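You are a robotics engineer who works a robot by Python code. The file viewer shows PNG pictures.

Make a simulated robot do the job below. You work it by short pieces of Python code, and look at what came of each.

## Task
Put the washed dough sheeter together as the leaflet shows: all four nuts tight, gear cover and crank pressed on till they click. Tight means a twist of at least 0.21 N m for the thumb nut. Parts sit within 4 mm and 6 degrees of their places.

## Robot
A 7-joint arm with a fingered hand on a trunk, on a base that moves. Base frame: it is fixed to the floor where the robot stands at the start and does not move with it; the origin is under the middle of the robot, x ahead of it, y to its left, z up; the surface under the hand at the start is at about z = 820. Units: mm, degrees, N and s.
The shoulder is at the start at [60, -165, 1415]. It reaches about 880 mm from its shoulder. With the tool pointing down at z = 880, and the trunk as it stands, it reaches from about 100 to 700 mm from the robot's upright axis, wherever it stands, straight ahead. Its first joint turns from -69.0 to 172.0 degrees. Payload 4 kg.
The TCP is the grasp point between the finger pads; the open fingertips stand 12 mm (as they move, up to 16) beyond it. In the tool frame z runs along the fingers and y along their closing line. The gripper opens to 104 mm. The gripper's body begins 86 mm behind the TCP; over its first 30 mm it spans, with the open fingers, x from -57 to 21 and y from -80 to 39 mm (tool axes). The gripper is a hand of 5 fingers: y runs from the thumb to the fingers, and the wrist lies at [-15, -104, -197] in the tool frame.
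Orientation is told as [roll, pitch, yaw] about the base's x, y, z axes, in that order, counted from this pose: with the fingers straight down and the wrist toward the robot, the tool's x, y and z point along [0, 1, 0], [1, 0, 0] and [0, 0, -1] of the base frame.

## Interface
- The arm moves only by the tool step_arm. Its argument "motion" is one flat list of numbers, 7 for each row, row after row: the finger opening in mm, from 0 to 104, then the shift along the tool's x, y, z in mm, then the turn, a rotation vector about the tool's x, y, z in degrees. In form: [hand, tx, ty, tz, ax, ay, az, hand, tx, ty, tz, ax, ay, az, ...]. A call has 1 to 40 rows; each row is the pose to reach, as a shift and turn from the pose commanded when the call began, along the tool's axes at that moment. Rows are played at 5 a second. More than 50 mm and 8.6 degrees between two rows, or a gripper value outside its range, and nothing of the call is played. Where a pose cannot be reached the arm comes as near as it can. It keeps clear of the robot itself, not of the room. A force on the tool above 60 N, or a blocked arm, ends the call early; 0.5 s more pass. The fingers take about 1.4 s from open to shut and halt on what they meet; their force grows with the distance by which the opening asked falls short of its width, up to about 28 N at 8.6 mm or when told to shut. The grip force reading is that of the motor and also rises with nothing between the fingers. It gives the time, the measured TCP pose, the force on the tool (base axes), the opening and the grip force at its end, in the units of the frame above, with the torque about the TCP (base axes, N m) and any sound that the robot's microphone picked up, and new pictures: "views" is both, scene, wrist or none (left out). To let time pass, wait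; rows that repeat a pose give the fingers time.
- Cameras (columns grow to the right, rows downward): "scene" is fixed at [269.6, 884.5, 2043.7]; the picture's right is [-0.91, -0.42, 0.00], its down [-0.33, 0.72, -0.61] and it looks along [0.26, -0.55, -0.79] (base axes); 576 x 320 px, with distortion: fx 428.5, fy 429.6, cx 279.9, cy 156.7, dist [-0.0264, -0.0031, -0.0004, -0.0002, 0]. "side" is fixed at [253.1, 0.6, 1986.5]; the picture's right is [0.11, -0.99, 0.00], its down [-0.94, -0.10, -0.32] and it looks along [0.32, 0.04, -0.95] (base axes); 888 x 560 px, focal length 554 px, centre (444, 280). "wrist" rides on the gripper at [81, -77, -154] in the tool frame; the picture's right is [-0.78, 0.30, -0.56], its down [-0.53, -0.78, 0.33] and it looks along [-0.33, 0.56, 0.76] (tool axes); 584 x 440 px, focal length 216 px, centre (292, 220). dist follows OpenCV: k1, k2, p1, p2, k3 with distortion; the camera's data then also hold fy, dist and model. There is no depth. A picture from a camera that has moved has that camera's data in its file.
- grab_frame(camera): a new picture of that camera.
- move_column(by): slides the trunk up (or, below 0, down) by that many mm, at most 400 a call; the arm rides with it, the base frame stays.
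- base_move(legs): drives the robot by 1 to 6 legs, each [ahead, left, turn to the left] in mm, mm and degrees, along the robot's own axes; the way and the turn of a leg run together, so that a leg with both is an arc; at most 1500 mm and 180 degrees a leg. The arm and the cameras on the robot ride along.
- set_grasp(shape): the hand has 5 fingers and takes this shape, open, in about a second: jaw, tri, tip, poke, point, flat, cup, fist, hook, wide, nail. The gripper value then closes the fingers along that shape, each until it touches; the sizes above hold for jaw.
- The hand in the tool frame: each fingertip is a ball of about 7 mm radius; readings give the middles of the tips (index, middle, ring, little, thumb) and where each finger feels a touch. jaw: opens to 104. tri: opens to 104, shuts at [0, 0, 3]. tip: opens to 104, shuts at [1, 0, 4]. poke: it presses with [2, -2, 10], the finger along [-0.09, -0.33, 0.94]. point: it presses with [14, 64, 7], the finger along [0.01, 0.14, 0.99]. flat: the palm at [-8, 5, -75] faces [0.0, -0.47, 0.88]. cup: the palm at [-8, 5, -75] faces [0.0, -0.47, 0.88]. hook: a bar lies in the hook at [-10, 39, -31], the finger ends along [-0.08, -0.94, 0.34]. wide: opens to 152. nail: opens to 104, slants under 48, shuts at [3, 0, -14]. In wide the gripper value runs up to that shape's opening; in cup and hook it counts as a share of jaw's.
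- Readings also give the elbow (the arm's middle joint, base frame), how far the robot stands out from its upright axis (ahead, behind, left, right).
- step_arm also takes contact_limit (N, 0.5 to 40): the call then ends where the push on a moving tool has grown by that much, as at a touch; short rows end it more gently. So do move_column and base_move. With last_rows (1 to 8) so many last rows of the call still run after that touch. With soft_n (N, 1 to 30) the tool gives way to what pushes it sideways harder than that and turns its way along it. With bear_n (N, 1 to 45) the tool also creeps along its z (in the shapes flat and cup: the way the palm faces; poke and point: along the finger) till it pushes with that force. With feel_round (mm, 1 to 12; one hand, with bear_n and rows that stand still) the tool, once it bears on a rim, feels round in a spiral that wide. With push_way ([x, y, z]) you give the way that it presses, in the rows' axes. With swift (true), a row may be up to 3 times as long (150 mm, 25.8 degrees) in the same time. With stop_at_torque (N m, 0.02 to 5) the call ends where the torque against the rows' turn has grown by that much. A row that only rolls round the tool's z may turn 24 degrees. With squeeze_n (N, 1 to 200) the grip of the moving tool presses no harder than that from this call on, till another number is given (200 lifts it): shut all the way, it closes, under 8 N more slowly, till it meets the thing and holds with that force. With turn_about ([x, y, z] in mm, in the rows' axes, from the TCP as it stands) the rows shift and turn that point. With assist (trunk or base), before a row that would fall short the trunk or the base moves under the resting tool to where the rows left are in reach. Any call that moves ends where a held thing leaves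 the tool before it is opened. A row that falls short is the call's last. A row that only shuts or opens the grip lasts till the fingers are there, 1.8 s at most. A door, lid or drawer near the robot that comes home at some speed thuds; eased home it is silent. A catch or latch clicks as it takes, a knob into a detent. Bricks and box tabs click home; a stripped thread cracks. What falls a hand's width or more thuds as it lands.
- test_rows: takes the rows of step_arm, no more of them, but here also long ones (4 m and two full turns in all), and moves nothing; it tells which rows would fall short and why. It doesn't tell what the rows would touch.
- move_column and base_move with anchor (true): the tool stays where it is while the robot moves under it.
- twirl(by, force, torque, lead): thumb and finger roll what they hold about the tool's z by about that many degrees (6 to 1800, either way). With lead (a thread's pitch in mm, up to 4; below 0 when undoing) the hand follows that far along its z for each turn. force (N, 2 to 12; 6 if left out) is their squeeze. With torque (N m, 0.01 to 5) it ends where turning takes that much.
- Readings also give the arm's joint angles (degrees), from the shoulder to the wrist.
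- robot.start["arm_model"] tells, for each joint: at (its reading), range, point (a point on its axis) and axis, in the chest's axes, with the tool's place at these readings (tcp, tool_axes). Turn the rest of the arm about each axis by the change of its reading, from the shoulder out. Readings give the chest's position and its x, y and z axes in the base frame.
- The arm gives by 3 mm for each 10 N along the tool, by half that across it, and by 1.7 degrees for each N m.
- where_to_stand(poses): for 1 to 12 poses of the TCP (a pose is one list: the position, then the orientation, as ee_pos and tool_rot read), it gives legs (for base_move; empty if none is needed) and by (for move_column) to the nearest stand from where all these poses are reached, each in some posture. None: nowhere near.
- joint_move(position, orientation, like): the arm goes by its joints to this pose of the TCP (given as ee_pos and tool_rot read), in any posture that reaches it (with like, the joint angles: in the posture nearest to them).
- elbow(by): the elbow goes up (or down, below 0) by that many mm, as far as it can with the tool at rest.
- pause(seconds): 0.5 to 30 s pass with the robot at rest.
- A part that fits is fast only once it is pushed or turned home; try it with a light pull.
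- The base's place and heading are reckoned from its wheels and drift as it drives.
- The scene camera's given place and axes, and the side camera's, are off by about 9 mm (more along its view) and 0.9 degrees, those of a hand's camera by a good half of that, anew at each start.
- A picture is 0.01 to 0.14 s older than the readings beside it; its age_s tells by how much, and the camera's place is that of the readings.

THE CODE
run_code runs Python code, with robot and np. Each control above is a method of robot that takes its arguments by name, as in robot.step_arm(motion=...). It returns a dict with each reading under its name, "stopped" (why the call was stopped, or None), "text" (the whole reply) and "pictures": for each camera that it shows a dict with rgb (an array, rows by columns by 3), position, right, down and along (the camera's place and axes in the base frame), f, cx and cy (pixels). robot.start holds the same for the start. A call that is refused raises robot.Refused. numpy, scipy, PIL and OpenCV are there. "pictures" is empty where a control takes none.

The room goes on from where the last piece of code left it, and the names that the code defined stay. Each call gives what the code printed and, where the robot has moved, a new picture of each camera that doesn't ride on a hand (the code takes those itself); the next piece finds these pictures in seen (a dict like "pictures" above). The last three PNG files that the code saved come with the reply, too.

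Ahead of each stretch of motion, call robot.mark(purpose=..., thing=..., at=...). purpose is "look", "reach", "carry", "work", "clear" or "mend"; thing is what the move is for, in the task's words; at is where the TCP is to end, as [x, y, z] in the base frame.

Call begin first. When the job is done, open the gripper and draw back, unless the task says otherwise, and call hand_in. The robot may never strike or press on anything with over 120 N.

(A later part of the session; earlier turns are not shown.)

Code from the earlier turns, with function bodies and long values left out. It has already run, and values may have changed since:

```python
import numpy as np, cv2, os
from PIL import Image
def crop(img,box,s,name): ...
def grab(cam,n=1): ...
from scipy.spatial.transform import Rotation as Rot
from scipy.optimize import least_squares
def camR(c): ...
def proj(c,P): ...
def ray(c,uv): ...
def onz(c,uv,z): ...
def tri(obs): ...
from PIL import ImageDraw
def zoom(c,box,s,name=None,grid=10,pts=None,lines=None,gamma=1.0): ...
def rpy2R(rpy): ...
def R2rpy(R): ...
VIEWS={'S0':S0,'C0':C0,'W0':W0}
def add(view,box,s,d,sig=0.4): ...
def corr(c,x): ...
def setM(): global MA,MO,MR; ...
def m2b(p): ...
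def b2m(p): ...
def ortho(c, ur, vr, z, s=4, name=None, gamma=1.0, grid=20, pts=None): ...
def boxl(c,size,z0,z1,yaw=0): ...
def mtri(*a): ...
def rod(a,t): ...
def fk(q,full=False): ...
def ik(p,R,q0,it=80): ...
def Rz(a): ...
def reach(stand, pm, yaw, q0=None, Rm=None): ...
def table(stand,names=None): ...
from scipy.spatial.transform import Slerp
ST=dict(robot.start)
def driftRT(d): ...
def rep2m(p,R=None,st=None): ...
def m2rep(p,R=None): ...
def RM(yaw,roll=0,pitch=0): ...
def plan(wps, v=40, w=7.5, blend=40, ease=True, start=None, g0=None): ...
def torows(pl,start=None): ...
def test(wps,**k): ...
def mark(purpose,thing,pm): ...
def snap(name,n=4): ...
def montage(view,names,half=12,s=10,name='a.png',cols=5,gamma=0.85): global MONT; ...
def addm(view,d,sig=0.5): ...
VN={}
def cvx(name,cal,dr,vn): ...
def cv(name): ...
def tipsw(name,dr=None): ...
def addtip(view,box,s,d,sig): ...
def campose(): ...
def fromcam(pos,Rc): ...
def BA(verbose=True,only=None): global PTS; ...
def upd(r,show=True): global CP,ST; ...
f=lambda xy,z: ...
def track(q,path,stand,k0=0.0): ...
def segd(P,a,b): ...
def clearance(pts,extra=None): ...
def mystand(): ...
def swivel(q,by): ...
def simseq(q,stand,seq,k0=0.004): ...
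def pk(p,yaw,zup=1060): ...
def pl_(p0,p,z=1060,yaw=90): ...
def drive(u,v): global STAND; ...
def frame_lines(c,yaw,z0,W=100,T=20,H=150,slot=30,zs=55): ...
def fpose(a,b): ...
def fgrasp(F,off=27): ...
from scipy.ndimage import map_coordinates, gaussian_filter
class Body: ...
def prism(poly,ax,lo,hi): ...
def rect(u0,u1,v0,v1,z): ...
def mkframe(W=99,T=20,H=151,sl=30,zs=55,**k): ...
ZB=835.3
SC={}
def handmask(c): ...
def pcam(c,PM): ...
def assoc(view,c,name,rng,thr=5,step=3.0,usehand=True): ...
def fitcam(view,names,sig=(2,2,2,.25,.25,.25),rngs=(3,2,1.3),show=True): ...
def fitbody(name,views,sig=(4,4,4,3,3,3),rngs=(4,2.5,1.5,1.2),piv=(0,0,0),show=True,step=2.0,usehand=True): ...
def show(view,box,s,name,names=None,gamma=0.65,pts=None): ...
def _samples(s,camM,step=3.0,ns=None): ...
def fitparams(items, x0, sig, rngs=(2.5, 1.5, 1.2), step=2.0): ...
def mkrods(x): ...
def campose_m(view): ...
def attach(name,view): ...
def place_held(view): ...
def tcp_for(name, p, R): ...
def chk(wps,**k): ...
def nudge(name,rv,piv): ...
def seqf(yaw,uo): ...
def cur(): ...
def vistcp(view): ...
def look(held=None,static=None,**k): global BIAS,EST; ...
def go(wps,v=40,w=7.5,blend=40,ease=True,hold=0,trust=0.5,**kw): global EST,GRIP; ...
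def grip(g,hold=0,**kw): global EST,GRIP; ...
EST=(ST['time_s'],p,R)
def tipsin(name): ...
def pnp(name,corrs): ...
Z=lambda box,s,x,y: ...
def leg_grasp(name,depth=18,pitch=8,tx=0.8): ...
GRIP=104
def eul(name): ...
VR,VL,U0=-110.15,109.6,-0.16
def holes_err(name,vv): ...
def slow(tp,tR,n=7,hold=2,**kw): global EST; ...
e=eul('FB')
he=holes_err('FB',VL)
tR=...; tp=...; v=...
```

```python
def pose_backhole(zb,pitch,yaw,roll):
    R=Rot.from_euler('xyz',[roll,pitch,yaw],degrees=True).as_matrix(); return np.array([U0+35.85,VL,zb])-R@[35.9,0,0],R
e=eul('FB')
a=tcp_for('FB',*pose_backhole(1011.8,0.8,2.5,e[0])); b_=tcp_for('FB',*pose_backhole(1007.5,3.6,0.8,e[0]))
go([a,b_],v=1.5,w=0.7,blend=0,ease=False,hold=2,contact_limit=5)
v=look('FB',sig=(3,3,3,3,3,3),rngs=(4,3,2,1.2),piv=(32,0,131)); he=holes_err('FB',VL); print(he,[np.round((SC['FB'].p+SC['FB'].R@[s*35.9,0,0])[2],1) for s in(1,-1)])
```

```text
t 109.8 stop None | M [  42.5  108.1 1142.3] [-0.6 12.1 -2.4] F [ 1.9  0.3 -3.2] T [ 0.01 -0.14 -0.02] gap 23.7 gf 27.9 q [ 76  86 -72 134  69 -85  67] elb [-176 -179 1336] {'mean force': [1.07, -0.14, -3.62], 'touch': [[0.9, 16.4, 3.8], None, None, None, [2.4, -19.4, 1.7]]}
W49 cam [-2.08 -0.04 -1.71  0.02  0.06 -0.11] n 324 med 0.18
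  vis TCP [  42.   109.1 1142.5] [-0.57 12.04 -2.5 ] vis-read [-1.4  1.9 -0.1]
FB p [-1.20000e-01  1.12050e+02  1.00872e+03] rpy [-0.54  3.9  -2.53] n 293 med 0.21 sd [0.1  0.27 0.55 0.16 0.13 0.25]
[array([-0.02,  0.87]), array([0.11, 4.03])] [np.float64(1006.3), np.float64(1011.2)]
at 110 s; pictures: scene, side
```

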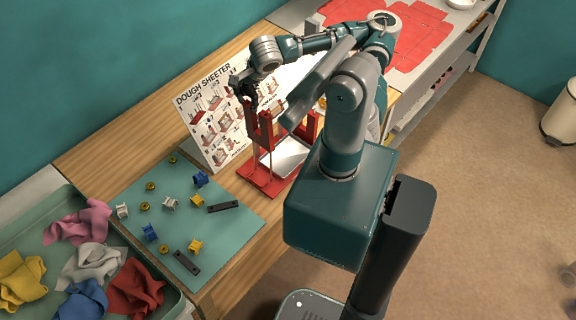

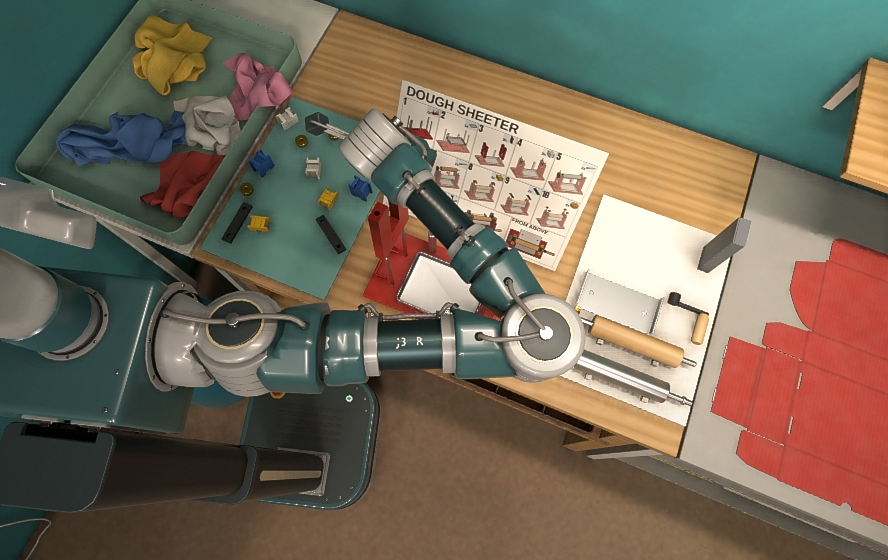

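```python
e=eul('FB'); tp0,tR0=cur()
b_=tcp_for('FB',*pose_backhole(1007.2,3.9,-0.3,e[0]))
slow(b_[0]+[0,0,0.5],b_[1],n=5,hold=1)
v=look('FB',sig=(3,3,3,3,3,3),rngs=(4,3,2,1.2),piv=(32,0,131)); he=holes_err('FB',VL); print(he,[np.round((SC['FB'].p+SC['FB'].R@[s*35.9,0,0])[2],1) for s in(1,-1)])
```

```text
t 111.1 stop None | M [  41.4  109.2 1144.3] [-0.7 12.1 -0.7] F [-0.5  0.3 -5.4] T [-0.01 -0.2  -0.02] gap 23.7 gf 27.5 q [ 76  86 -72 134  70 -84  65] elb [-177 -180 1338] {'touch': [[1.7, 15.3, 4.0], None, None, None, [2.4, -19.4, 1.6]]}
W50 cam [-1.09  1.34 -1.46 -0.05 -0.05 -0.06] n 323 med 0.21
  vis TCP [  41.5  108.7 1144. ] [-0.73 12.01 -0.78] vis-read [-1.   1.  -0.5]
FB p [4.10000e-01 1.09880e+02 1.00989e+03] rpy [-0.99  3.38 -1.33] n 313 med 0.15 sd [0.1  0.26 0.55 0.13 0.12 0.19]
[array([ 0.55, -0.55]), array([0.6 , 1.11])] [np.float64(1007.8), np.float64(1012.0)]
at 111 s; pictures: scene, side
```

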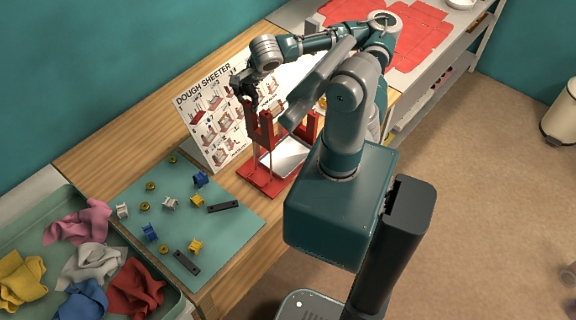

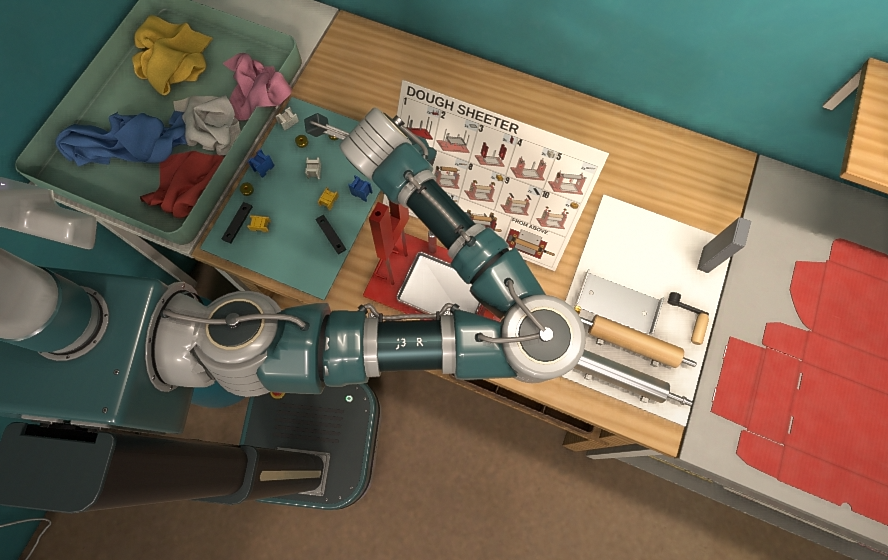

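```python
e=eul('FB')
a=tcp_for('FB',*pose_backhole(1007.5,3.0,-0.4,e[0])); b_=tcp_for('FB',*pose_backhole(1005,0.6,-0.3,e[0])); c_=tcp_for('FB',*pose_backhole(990,0.1,-0.2,-0.3))
r=go([a,b_,c_],v=3,w=0.8,blend=0,ease=False,contact_limit=4)
v=look('FB',sig=(3,3,3,3,3,3),rngs=(4,3,2,1.2),piv=(32,0,131)); he=holes_err('FB',VL); print(he)
if r['stopped'] is None and max(np.linalg.norm(h) for h in he)<2:
    tp,tR=tcp_for('FB',(U0,VL,ZB-1.5),np.eye(3)); tR=cur()[1]; print(tp)
    go([(tp+[0,0,130],),(tp,)],v=10,blend=0,ease=False,contact_limit=7)
    v=look('FB',sig=(3,3,3,3,3,3),rngs=(3,2,1.2),piv=(32,0,131))
show(v,(130,170,360,400),5,'a.png')
```

```text
t 114.1 stop stopped in row 10: the force on the tool changed by as much as was asked; the commanded pose now lies on the row's line, as far along as the tool got | M [  33.8  108.3 1128.5] [-0.3  9.2  0.8] F [ 1.2  0.1 -4.4] T [ 0.01 -0.17  0.02] gap 23.6 gf 28.4 q [ 74  89 -73 138  65 -79  66] elb [-194 -187 1336] {'touch': [[0.8, 17.3, 4.2], None, None, None, [1.3, -18.8, 2.5]], 'stopped in row 10': "the force on the tool changed by as much as was asked; the commanded pose now lies on the row's line, as far along as the tool got"}
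W51 cam [-1.1   0.97 -0.99  0.08 -0.05 -0.05] n 313 med 0.21
  vis TCP [  34.   108.1 1128.6] [-0.28  9.16  0.73] vis-read [-0.9  1.1 -0.2]
FB p [ -1.15 109.45 992.65] rpy [-0.    0.91  1.09] n 315 med 0.17 sd [0.11 0.28 0.56 0.13 0.16 0.2 ]
[array([-0.96,  0.54]), array([-1.03, -0.83])]
at 114 s; pictures: scene, side, a.png
```

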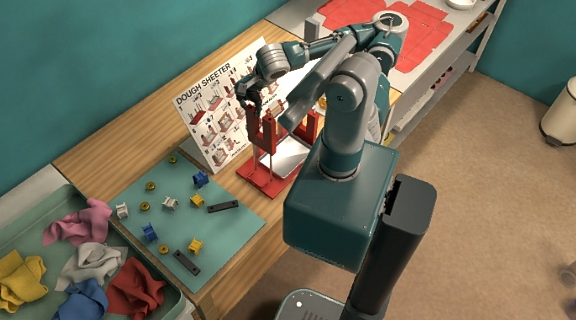

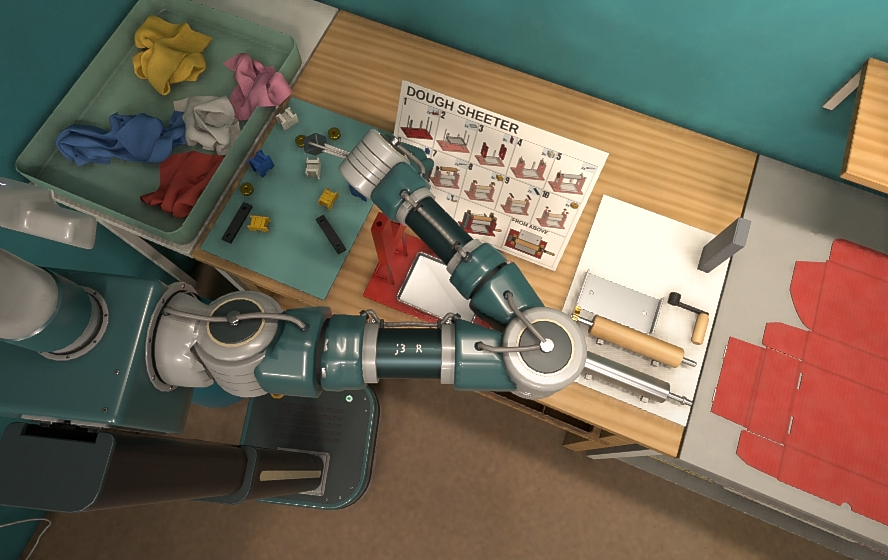

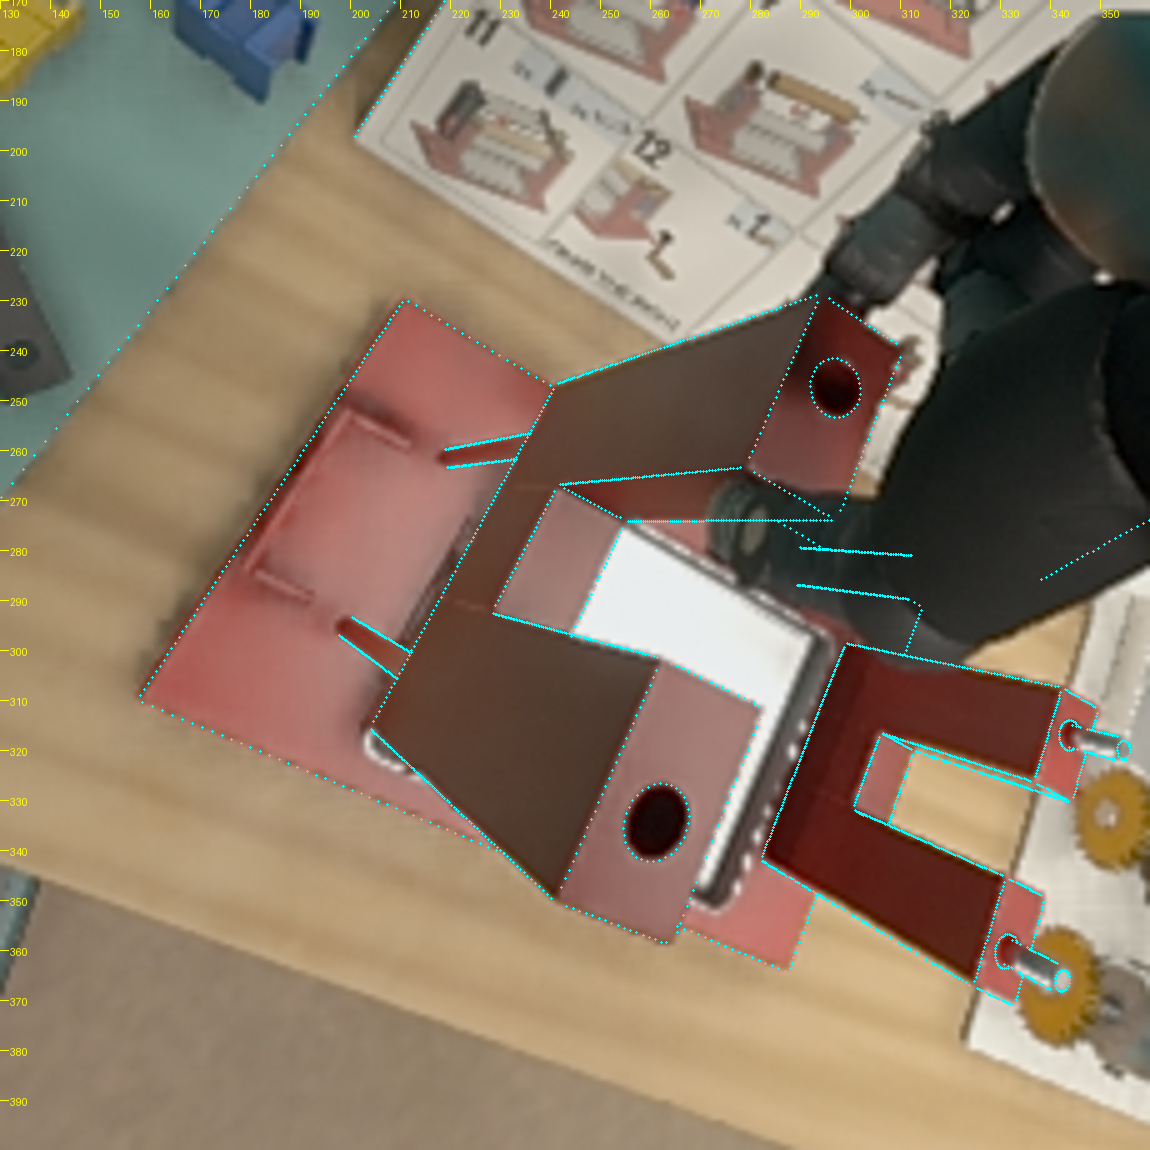

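```python
tp,tR=tcp_for('FB',(U0,VL,ZB-1.5),np.eye(3)); print(tp,R2rpy(tR))
go([(tp+[0,0,150],tR),(tp,)],v=9,blend=0,ease=False,contact_limit=8)
v=look('FB',sig=(3,3,3,3,3,3),rngs=(3,2,1.2),piv=(32,0,131))
show(v,(130,170,360,400),5,'a.png')
```

```text
[ 32.80770543 107.61690244 970.32078714] [-0.2709692   8.24700546 -0.36418735]
t 120.8 stop None | M [ 33.2 107.5 971. ] [ 0.2  8.1 -0.3] F [ 0.5 -0.7 -1.2] T [ 0.03 -0.15 -0.01] gap 23.6 gf 27.9 q [ 54  83 -86 131  34 -62  82] elb [-173 -171 1305] {'touch': [[0.1, 16.0, 4.2], [-1.9, -4.1, -38.0], None, None, [0.9, -19.9, 2.6]]}
W52 cam [-1.92  0.12 -2.71 -0.06 -0.06  0.06] n 252 med 0.22
  vis TCP [ 32.7 108.1 972.5] [ 0.15  8.01 -0.24] vis-read [-1.5  1.8  1.3]
FB p [-1.2000e-01  1.1000e+02  8.3587e+02] rpy [-0.11 -0.04 -0.18] n 287 med 0.16 sd [0.11 0.26 0.57 0.16 0.14 0.21]
at 121 s; pictures: scene, side, a.png
```

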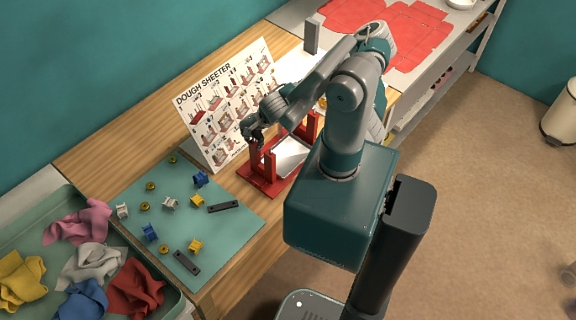

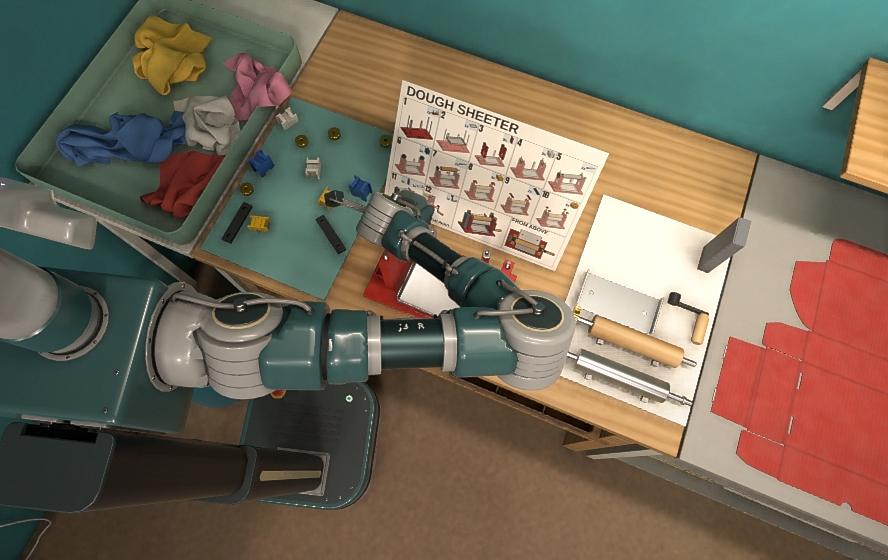

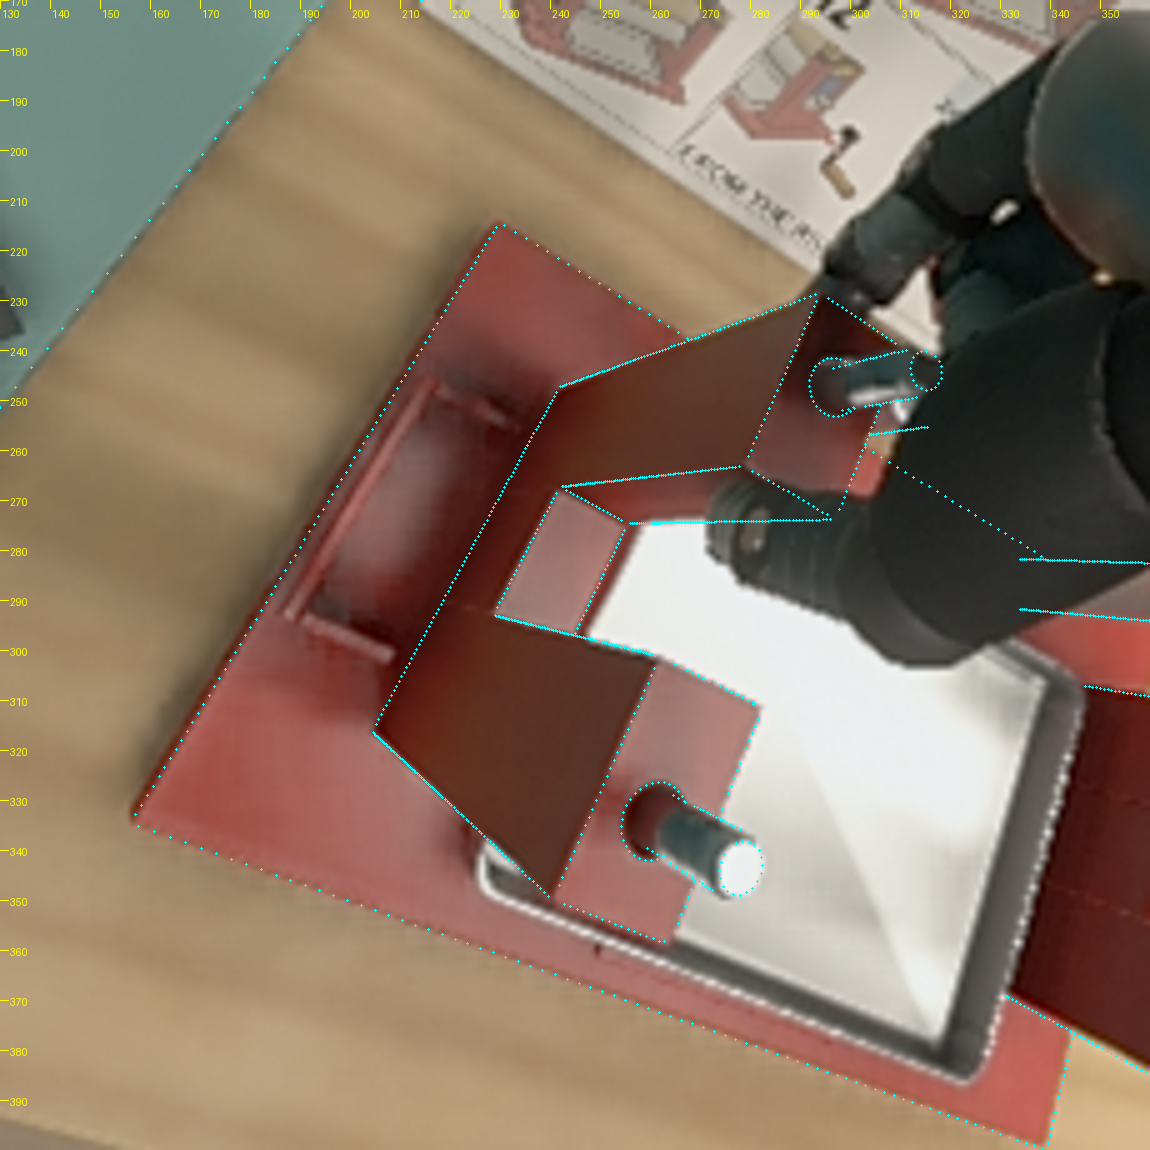

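```python
BP={'W1':(243,506,845),'W2':(147,395,845),'U1':(113,505,852),'U2':(142,272,852),'Y1':(91,326,842),'Y2':(-25,440,842)}
def tiles(pts,views,name,R=42,px=260,lines=None,gamma=0.7,names=None):
    o=Image.new('RGB',(px*len(views),px*len(pts)))
    for i,(k,p) in enumerate(pts.items()):
        for j,vw in enumerate(views):
            c=cv(vw); P=m2b(p); d=(P-c['position'])@c['along']
            if d<30: continue
            u,v_=proj(c,P)[0]; h=int(max(10,R*c['f']/d))
            if not(0<u<c['rgb'].shape[1] and 0<v_<c['rgb'].shape[0]): continue
            box=(int(u)-h,int(v_)-h,int(u)+h,int(v_)+h); s=px/(2*h)
            im=zoom(c,box,s,grid=0,gamma=gamma); dd=ImageDraw.Draw(im); dd.text((3,3),k+' '+vw,fill=(255,255,0))
            if names and k in SC:
                b=SC[k]; cm=b2m(c['position']); Q,_=b.samples(cm,1.4); PM=Q@b.R.T+b.p; ok=~b.hides(cm,PM)
                for X,Y in (pcam(c,PM[ok])-box[:2])*s: dd.point((X,Y),fill=(255,0,0)); dd.point((X+1,Y),fill=(255,0,0))
            o.paste(im,(j*px,i*px))
    o.save(name)
tiles({k:BP[k] for k in('W1','W2','U1')},['W8','W25','W40','W52','S0'],'a.png',px=300)
tiles({k:BP[k] for k in('U2','Y1','Y2')},['W8','W25','W40','W52','W4'],'b.png',px=300)
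```

```text
at 121 s; pictures: a.png, b.png
```

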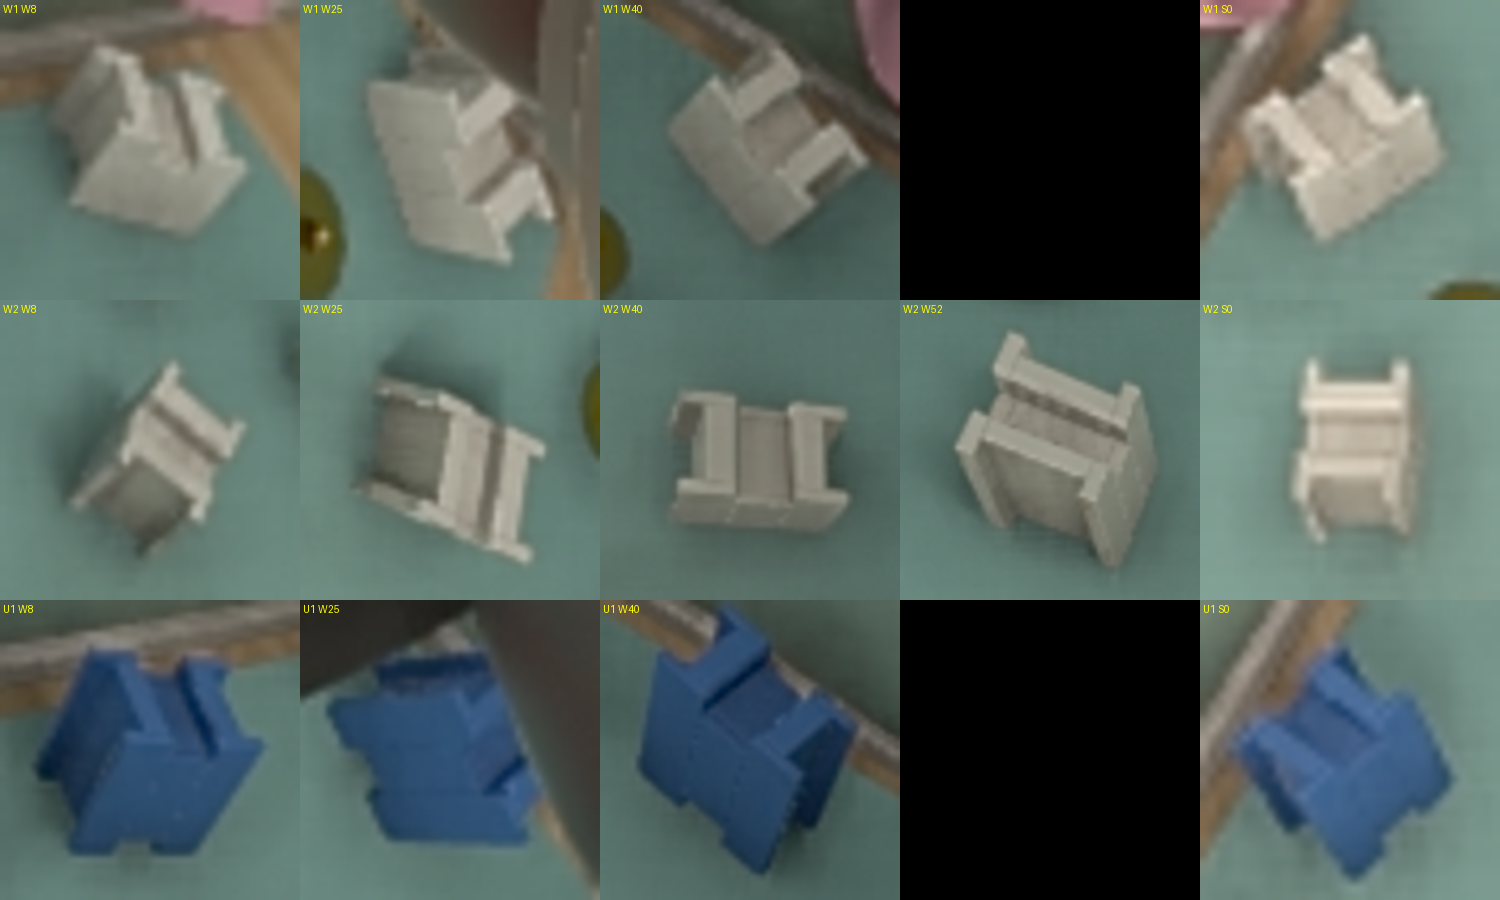

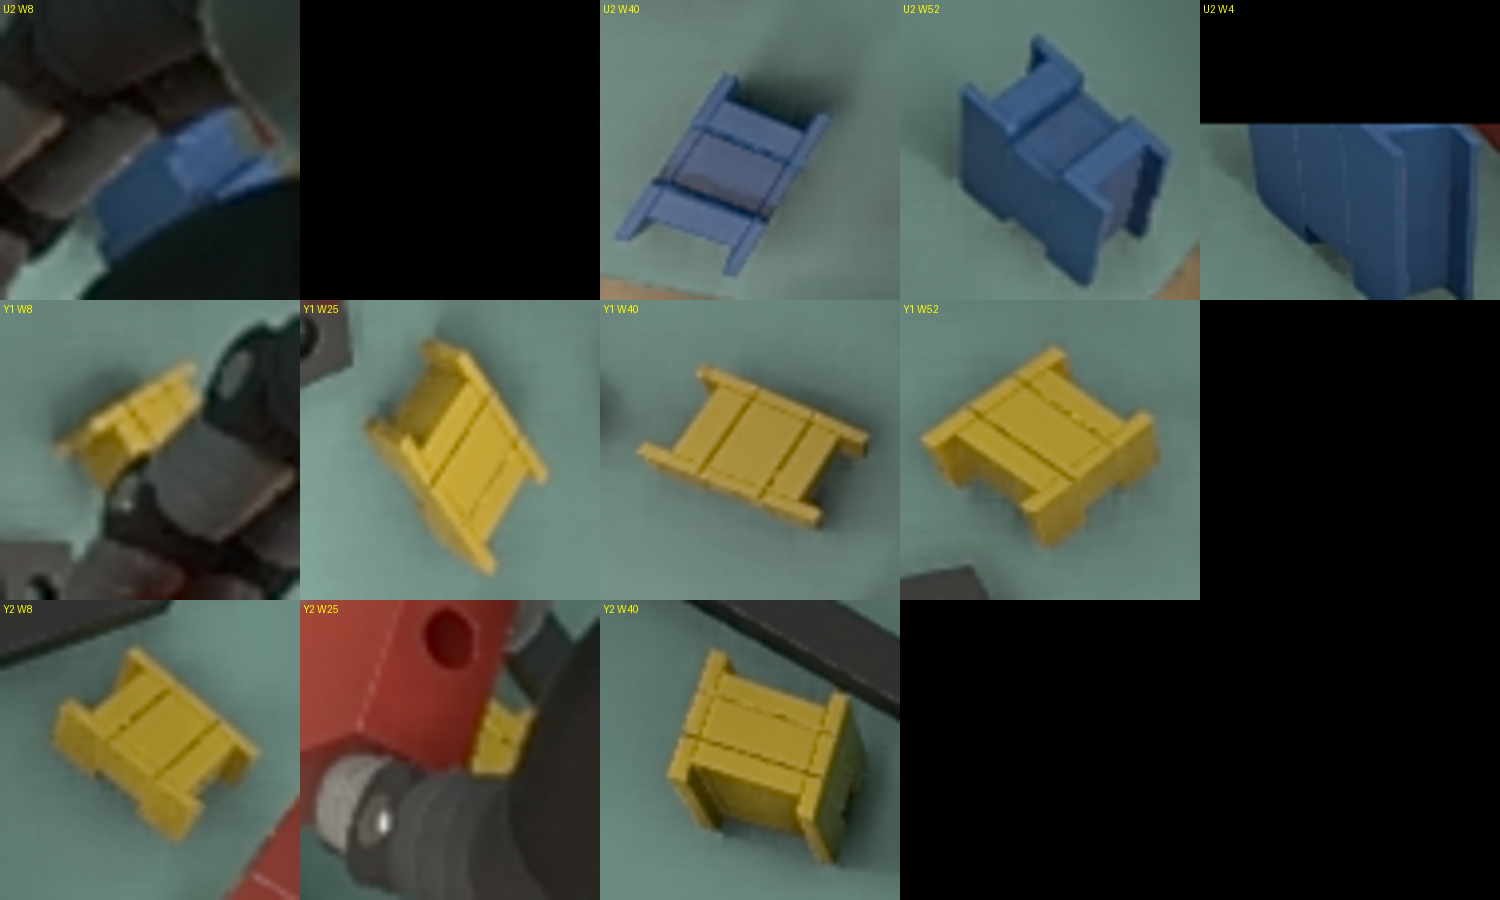

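```python
def mkblock(F,D,t,c,g,H,dt,db,**k):
    f,d,cc,gg=F/2,D/2,c/2,g/2; di=d-t
    bot=[(-f,0),(-gg,0),(-gg,db),(gg,db),(gg,0),(f,0)] if db>0 else [(-f,0),(f,0)]
    top=[(f,H),(gg,H),(gg,H-dt),(-gg,H-dt),(-gg,H),(-f,H)] if dt>0 else [(f,H),(-f,H)]
    poly=bot+top; S=[]
    for y in(-d,d):
        for i in range(len(poly)):
            a,b=poly[i],poly[(i+1)%len(poly)]; S.append(((a[0],y,a[1]),(b[0],y,b[1])))
    for x,z in poly:
        if abs(x)<f-1e-6: S.append(((x,-d,z),(x,d,z)))
    for sx in(1,-1):
        for z in(0,H):
            S.append(((sx*cc,-di,z),(sx*cc,di,z)))
            for sy in(1,-1): S+=[((sx*f,sy*di,z),(sx*f,sy*d,z)),((sx*cc,sy*di,z),(sx*f,sy*di,z))]
        for sy in(1,-1): S+=[((sx*f,sy*di,0),(sx*f,sy*di,H))]
    B=[((-gg-1,-d,max(db,0)),(gg+1,d,H-max(dt,0))),((gg,-d,0),(cc,d,H)),((-cc,-d,0),(-gg,d,H))]
    for sy in(1,-1):
        lo,hi=sorted([sy*di,sy*d]); B+=[((gg,lo,0),(f,hi,H)),((-f,lo,0),(-gg,hi,H))]
    return Body(S,B,**k)
VW=['W7','W8','W21','W24','W25','W39','W40','W41','W52','W47','S0','C0']
FBsave=SC.pop('FB'); FAsave=SC.pop('FA')
def coarse(name,mk,p0,views,yaws,rad=6):
    # score poses by edge strength under the projected model
    best=[]
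    for yaw in yaws:
        tot=np.zeros((2*rad+1,2*rad+1))
        for vw in views:
            V=VIEWS[vw]; c=cv(vw)
            if 'gm' not in V:
                g=gaussian_filter(255*(V['f32']/255)**0.6,(0.7,0.7,0)); V['gm']=np.sqrt(np.sqrt((np.gradient(g,axis=0)**2+np.gradient(g,axis=1)**2).sum(2)))
            b=mk(p0,yaw); cm=b2m(c['position']); Q,_=b.samples(cm,3); PM=Q@b.R.T+b.p; PM=PM[~b.hides(cm,PM)]
            for i in range(2*rad+1):
                for j in range(2*rad+1):
                    q=pcam(c,PM+[(i-rad)*1.2,(j-rad)*1.2,0])-.5; tot[i,j]+=map_coordinates(V['gm'],[q[:,1],q[:,0]],order=1).mean()
        i,j=np.unravel_index(tot.argmax(),tot.shape); best.append((tot.max(),p0[0]+(i-rad)*1.2,p0[1]+(j-rad)*1.2,yaw))
    b=max(best); print(name,np.round(b,1)); return list(b[1:])
D0=dict(W=(30,6,0),U=(47,6,6),Y=(24,0,6))
init={}
for k,y0,vs in[('W1',-25,['W8','W7','W40','S0']),('W2',22,['W8','W7','W40','S0','W52']),('U1',-22,['W8','W7','W40','S0']),('U2',85,['W40','S0','W52']),('Y1',0,['W7','W40','S0','W52']),('Y2',107,['W8','W7','W40'])]:
    init[k]=coarse(k,lambda p,yaw:mkblock(42,29,3.5,29,14,*D0[k[0]],p=(p[0],p[1],828.4),R=Rz(yaw)),BP[k],vs,y0+np.arange(-12,13,4),rad=5)
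```

```text
W1 [ 19.1 246.6 512.  -29. ]
W2 [ 20.6 149.4 392.6  22. ]
U1 [ 16.8 110.6 505.  -14. ]
U2 [ 13.3 139.6 266.   85. ]
Y1 [ 19.5  93.4 327.2  -4. ]
Y2 [ 13.9 -21.4 442.4 107. ]
at 121 s; pictures: none, as the robot has not moved
```

```python
BV={'W1':['W7','W8','W40','W39','S0'],'W2':['W7','W8','W25','W24','W40','W39','W52','S0'],'U1':['W7','W8','W21','W40','W39','S0'],'U2':['W40','W39','W52','W47','W4','S0'],'Y1':['W7','W25','W24','W40','W39','W52','S0'],'Y2':['W7','W8','W21','W40','W39']}
ks=list(BV)
def dims(x,k): 
    F,D,t,c,g,Hw,Hu,Hy,dg=x[:9]; return (F,D,t,c,g)+dict(W=(Hw,dg,0),U=(Hu,dg,dg),Y=(Hy,0,dg))[k[0]]
def mkk(k):
    i=10+3*ks.index(k); return lambda x:mkblock(*dims(x,k),p=(x[i],x[i+1],x[9]),R=Rz(x[i+2]))
x0=[42,29,3.5,29,14,30,47,24,6,828.4]+sum([init[k] for k in ks],[])
XK=fitparams([(k,mkk(k),BV[k]) for k in ks],x0,[3,3,1,3,2,4,4,4,2,0.5]+[3,3,5]*6,rngs=(3,2,1.5,1.1),step=3)
tiles({k:BP[k] for k in('W1','W2','U1')},['W8','W25','W40','W52','S0'],'a.png',px=300,names=True)
tiles({k:BP[k] for k in('U2','Y1','Y2')},['W8','W25','W40','W52','W4'],'b.png',px=300,names=True)
SC['FB']=FBsave; SC['FA']=FAsave
```

```text
x [41.66, 27.53, 3.11, 30.08, 15.48, 25.96, 44.5, 19.79, 3.39, 830.01, 245.74, 510.8, -27.53, 149.21, 392.88, 22.05, 110.76, 504.53, -15.85, 139.41, 266.16, 82.88, 93.01, 327.63, -3.55, -21.64, 442.22, 105.95] 
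 sd [0.13, 0.11, 0.1, 0.16, 0.18, 0.31, 0.32, 0.3, 0.34, 0.24, 0.18, 0.22, 0.6, 0.12, 0.11, 0.3, 0.11, 0.15, 0.39, 0.1, 0.08, 0.25, 0.11, 0.09, 0.28, 0.1, 0.11, 0.32] n 5028 med 0.25
at 121 s; pictures: a.png, b.png
```

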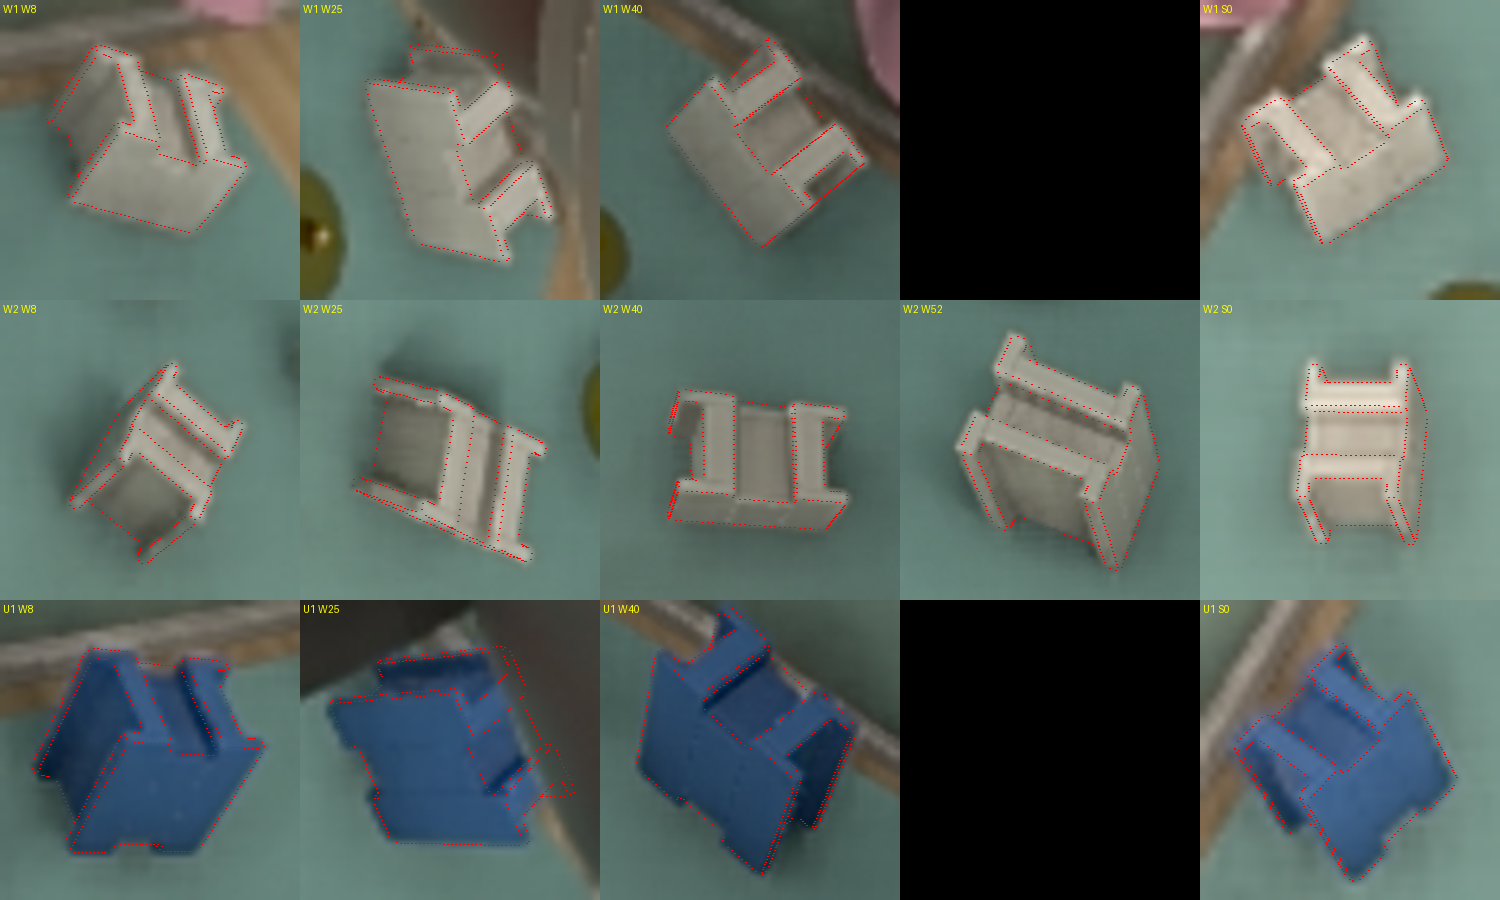

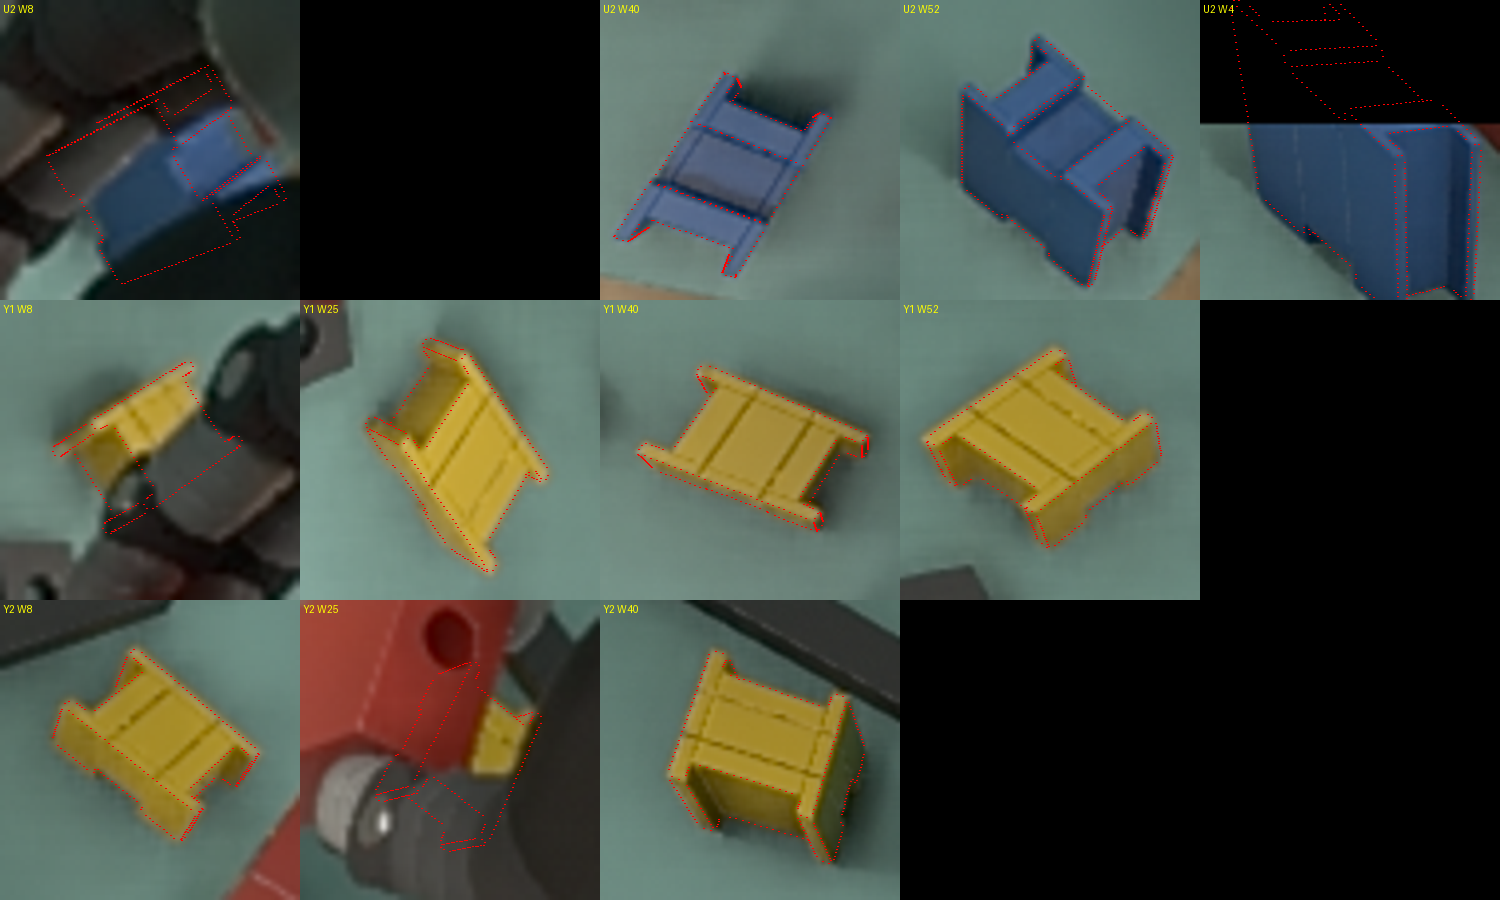

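```python
for k in ks:
    i=10+3*ks.index(k); F,D,t,c_,g_,H,dt,db=dims(XK,k)
    SC[k]=mkblock(41.7,27.7,3.1,30,15.2,H+1.2,dt+1 if dt else 0,db+1.3 if db else 0,p=(XK[i],XK[i+1],828.8),R=Rz(XK[i+2]))
def rimfit(obs):
    def f(x):
        r=[]
        for vw,uv in obs:
            P=b2m(onz(cv(vw),uv,x[0])); r.append(P[1]-(x[1]+x[2]*P[0]/100))
        return r
    s=least_squares(f,[900,580,0]); print(np.round(s.x,1),np.round(s.fun,1))
zoom(cv('W8'),(0,0,360,170),4,'a.png',gamma=0.7,grid=20)
zoom(cv('W39'),(110,0,400,200),4,'b.png',gamma=0.7,grid=20)
zoom(cv('S0'),(150,20,330,270),4,'c.png',gamma=0.8,grid=20)
```

```text
at 121 s; pictures: a.png, b.png, c.png
```

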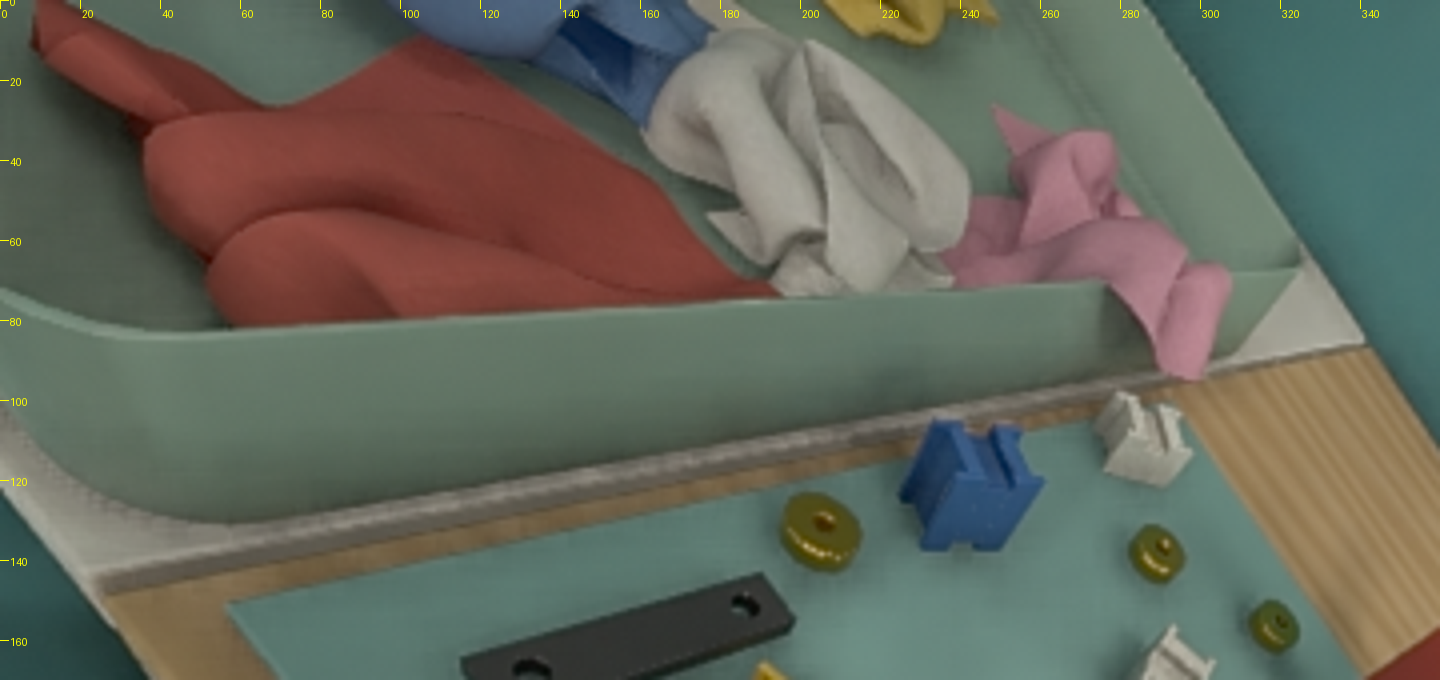

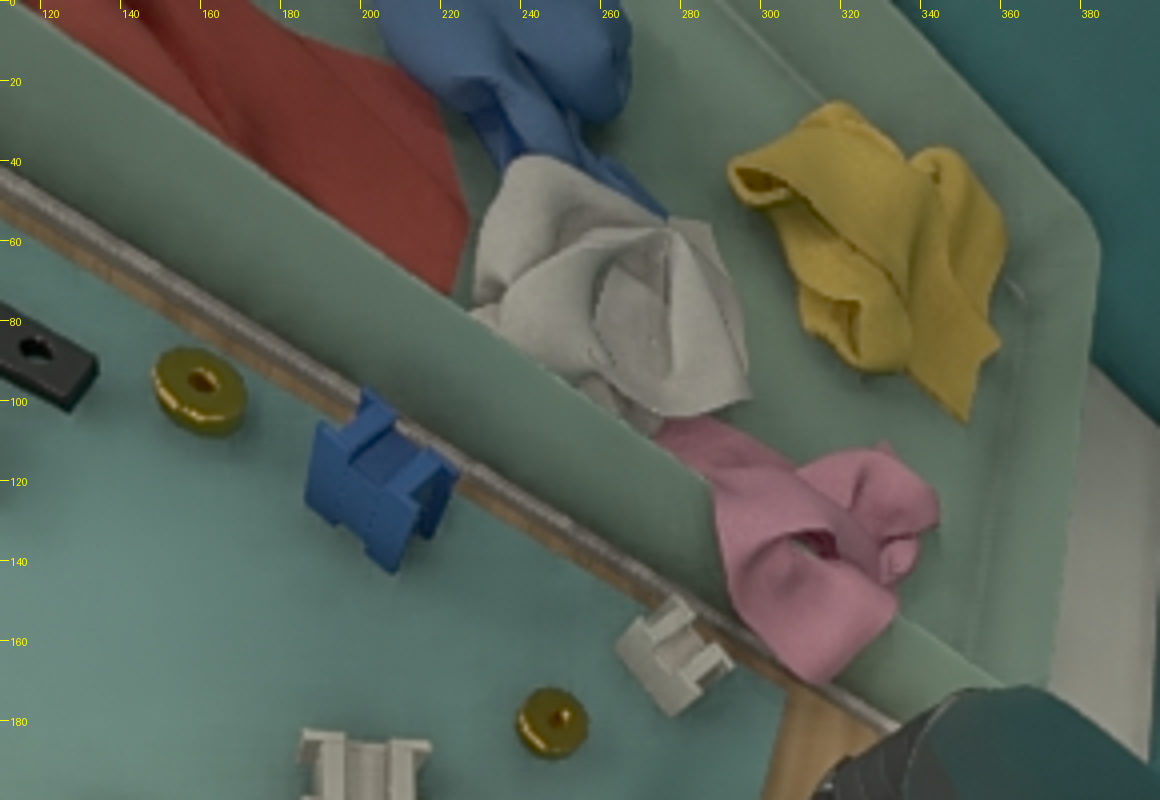

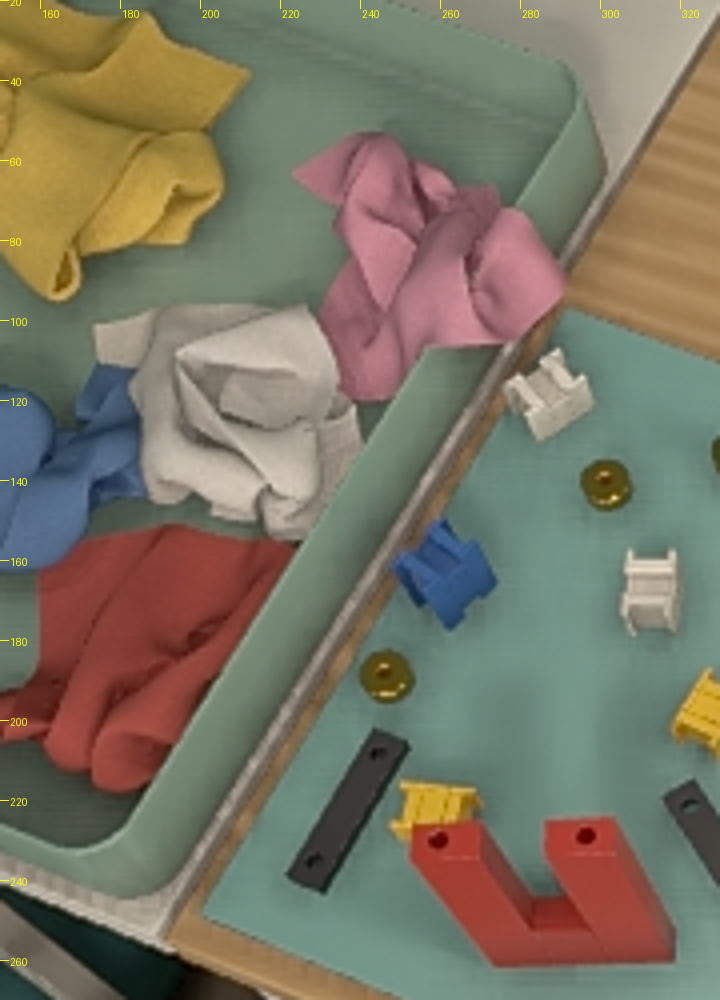

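```python
rimfit([('W8',Z((0,0),4,300,328)),('W8',Z((0,0),4,760,299)),('W8',Z((0,0),4,1090,283)),('W39',Z((110,0),4,200,125)),('W39',Z((110,0),4,700,480)),('W39',Z((110,0),4,990,682)),('S0',Z((150,20),4,425,350)),('S0',Z((150,20),4,298,545)),('S0',Z((150,20),4,150,785))])
print('cloth start',mtri(('W8',(0,0),4,(1103,281)),('W39',(110,0),4,(710,486)),('S0',(150,20),4,(425,348))))
print('cloth tip',mtri(('W8',(0,0),4,(1195,379)),('W39',(110,0),4,(815,683)),('S0',(150,20),4,(566,285))))
print('cloth low',mtri(('W8',(0,0),4,(1160,370)),('W39',(110,0),4,(735,605)),('S0',(150,20),4,(505,344))))
def block_grasp(name,hz,lean=0,flip=False,pitch=0):
    b=SC[name]; yaw=np.degrees(np.arctan2(b.R[1,0],b.R[0,0]))+(-90 if flip else 90); R=RM(yaw,-lean,pitch)
    return b.p+[0,0,hz]-R@[0.3,-1.0,3.3],R
g,Rg=block_grasp('W2',15,20); print(g,R2rpy(Rg),'wrist',g+Rg@[-15,-104,-197],'cam',g+Rg@[81,-77,-154])
g1,Rg1=block_grasp('W1',15,20); print(g1,'wrist',g1+Rg1@[-15,-104,-197])
Rp=RM(90,-20,0)
seq=[('W2',[((33,108,1050),),((100,300,1000),RM(70,-10)),(g+[0,0,60],Rg),(g,)]),('>R',[(g+[0,0,60],),((70,250,1050),RM(100,-20)),((0,-110,1045),Rp),((0,-110,941),)]),
('W1',[((0,-110,1040),),((100,250,1040),),(g1+[0,0,60],Rg1),(g1,)]),('>L',[(g1+[0,0,60],),((60,250,1040),RM(80,-20)),((0,110,1045),Rp),((0,110,941),)])]
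simseq(ST['joint angles'],mystand(),seq)
```

```text
[883.5 572.9  -1.4] [-1.2  0.3 -0.3  1.8 -0.6 -0.4  0.1  1.5 -1.1]
cloth start (array([222.8, 563.6, 891. ]), [array([-0.5, -0.2]), array([ 0.2, -0.8]), array([0.9, 0.1])])
cloth tip (array([319. , 537.1, 846.2]), [array([ 0. , -0.3]), array([-0.2,  0.3]), array([-0.,  0.])])
cloth low (array([255.5, 532.6, 870.3]), [array([-0.8, -1.6]), array([-0.6, -0.7]), array([1.9, 0. ])])
[148.04955589 393.49214194 847.00359169] [-20.           0.         112.05201689] wrist [ 137.7115629   277.0955822  1037.25334014] cam [ 57.59442617 273.77265338 964.01262368]
[245.45015681 512.0801178  847.00359169] wrist [ 150.13266863  444.48122975 1037.25334014]
 W2     err    0 clear   58 lim   9 [ 54  33 -84  71 100 -35 -84] [ -34   40 1168]
 >R     err    0 clear   57 lim  14 [  80  106 -122   94  150  -43 -137] [-293 -206 1345]
 W1     err    0 clear   69 lim  17 [ 57   4 -81  40  42 -31   1] [ -35  212 1159]
 >L     err    0 clear   57 lim  12 [ 46  91 -90 122  93 -13 -67] [-208 -190 1332]
at 121 s; pictures: none, as the robot has not moved
```

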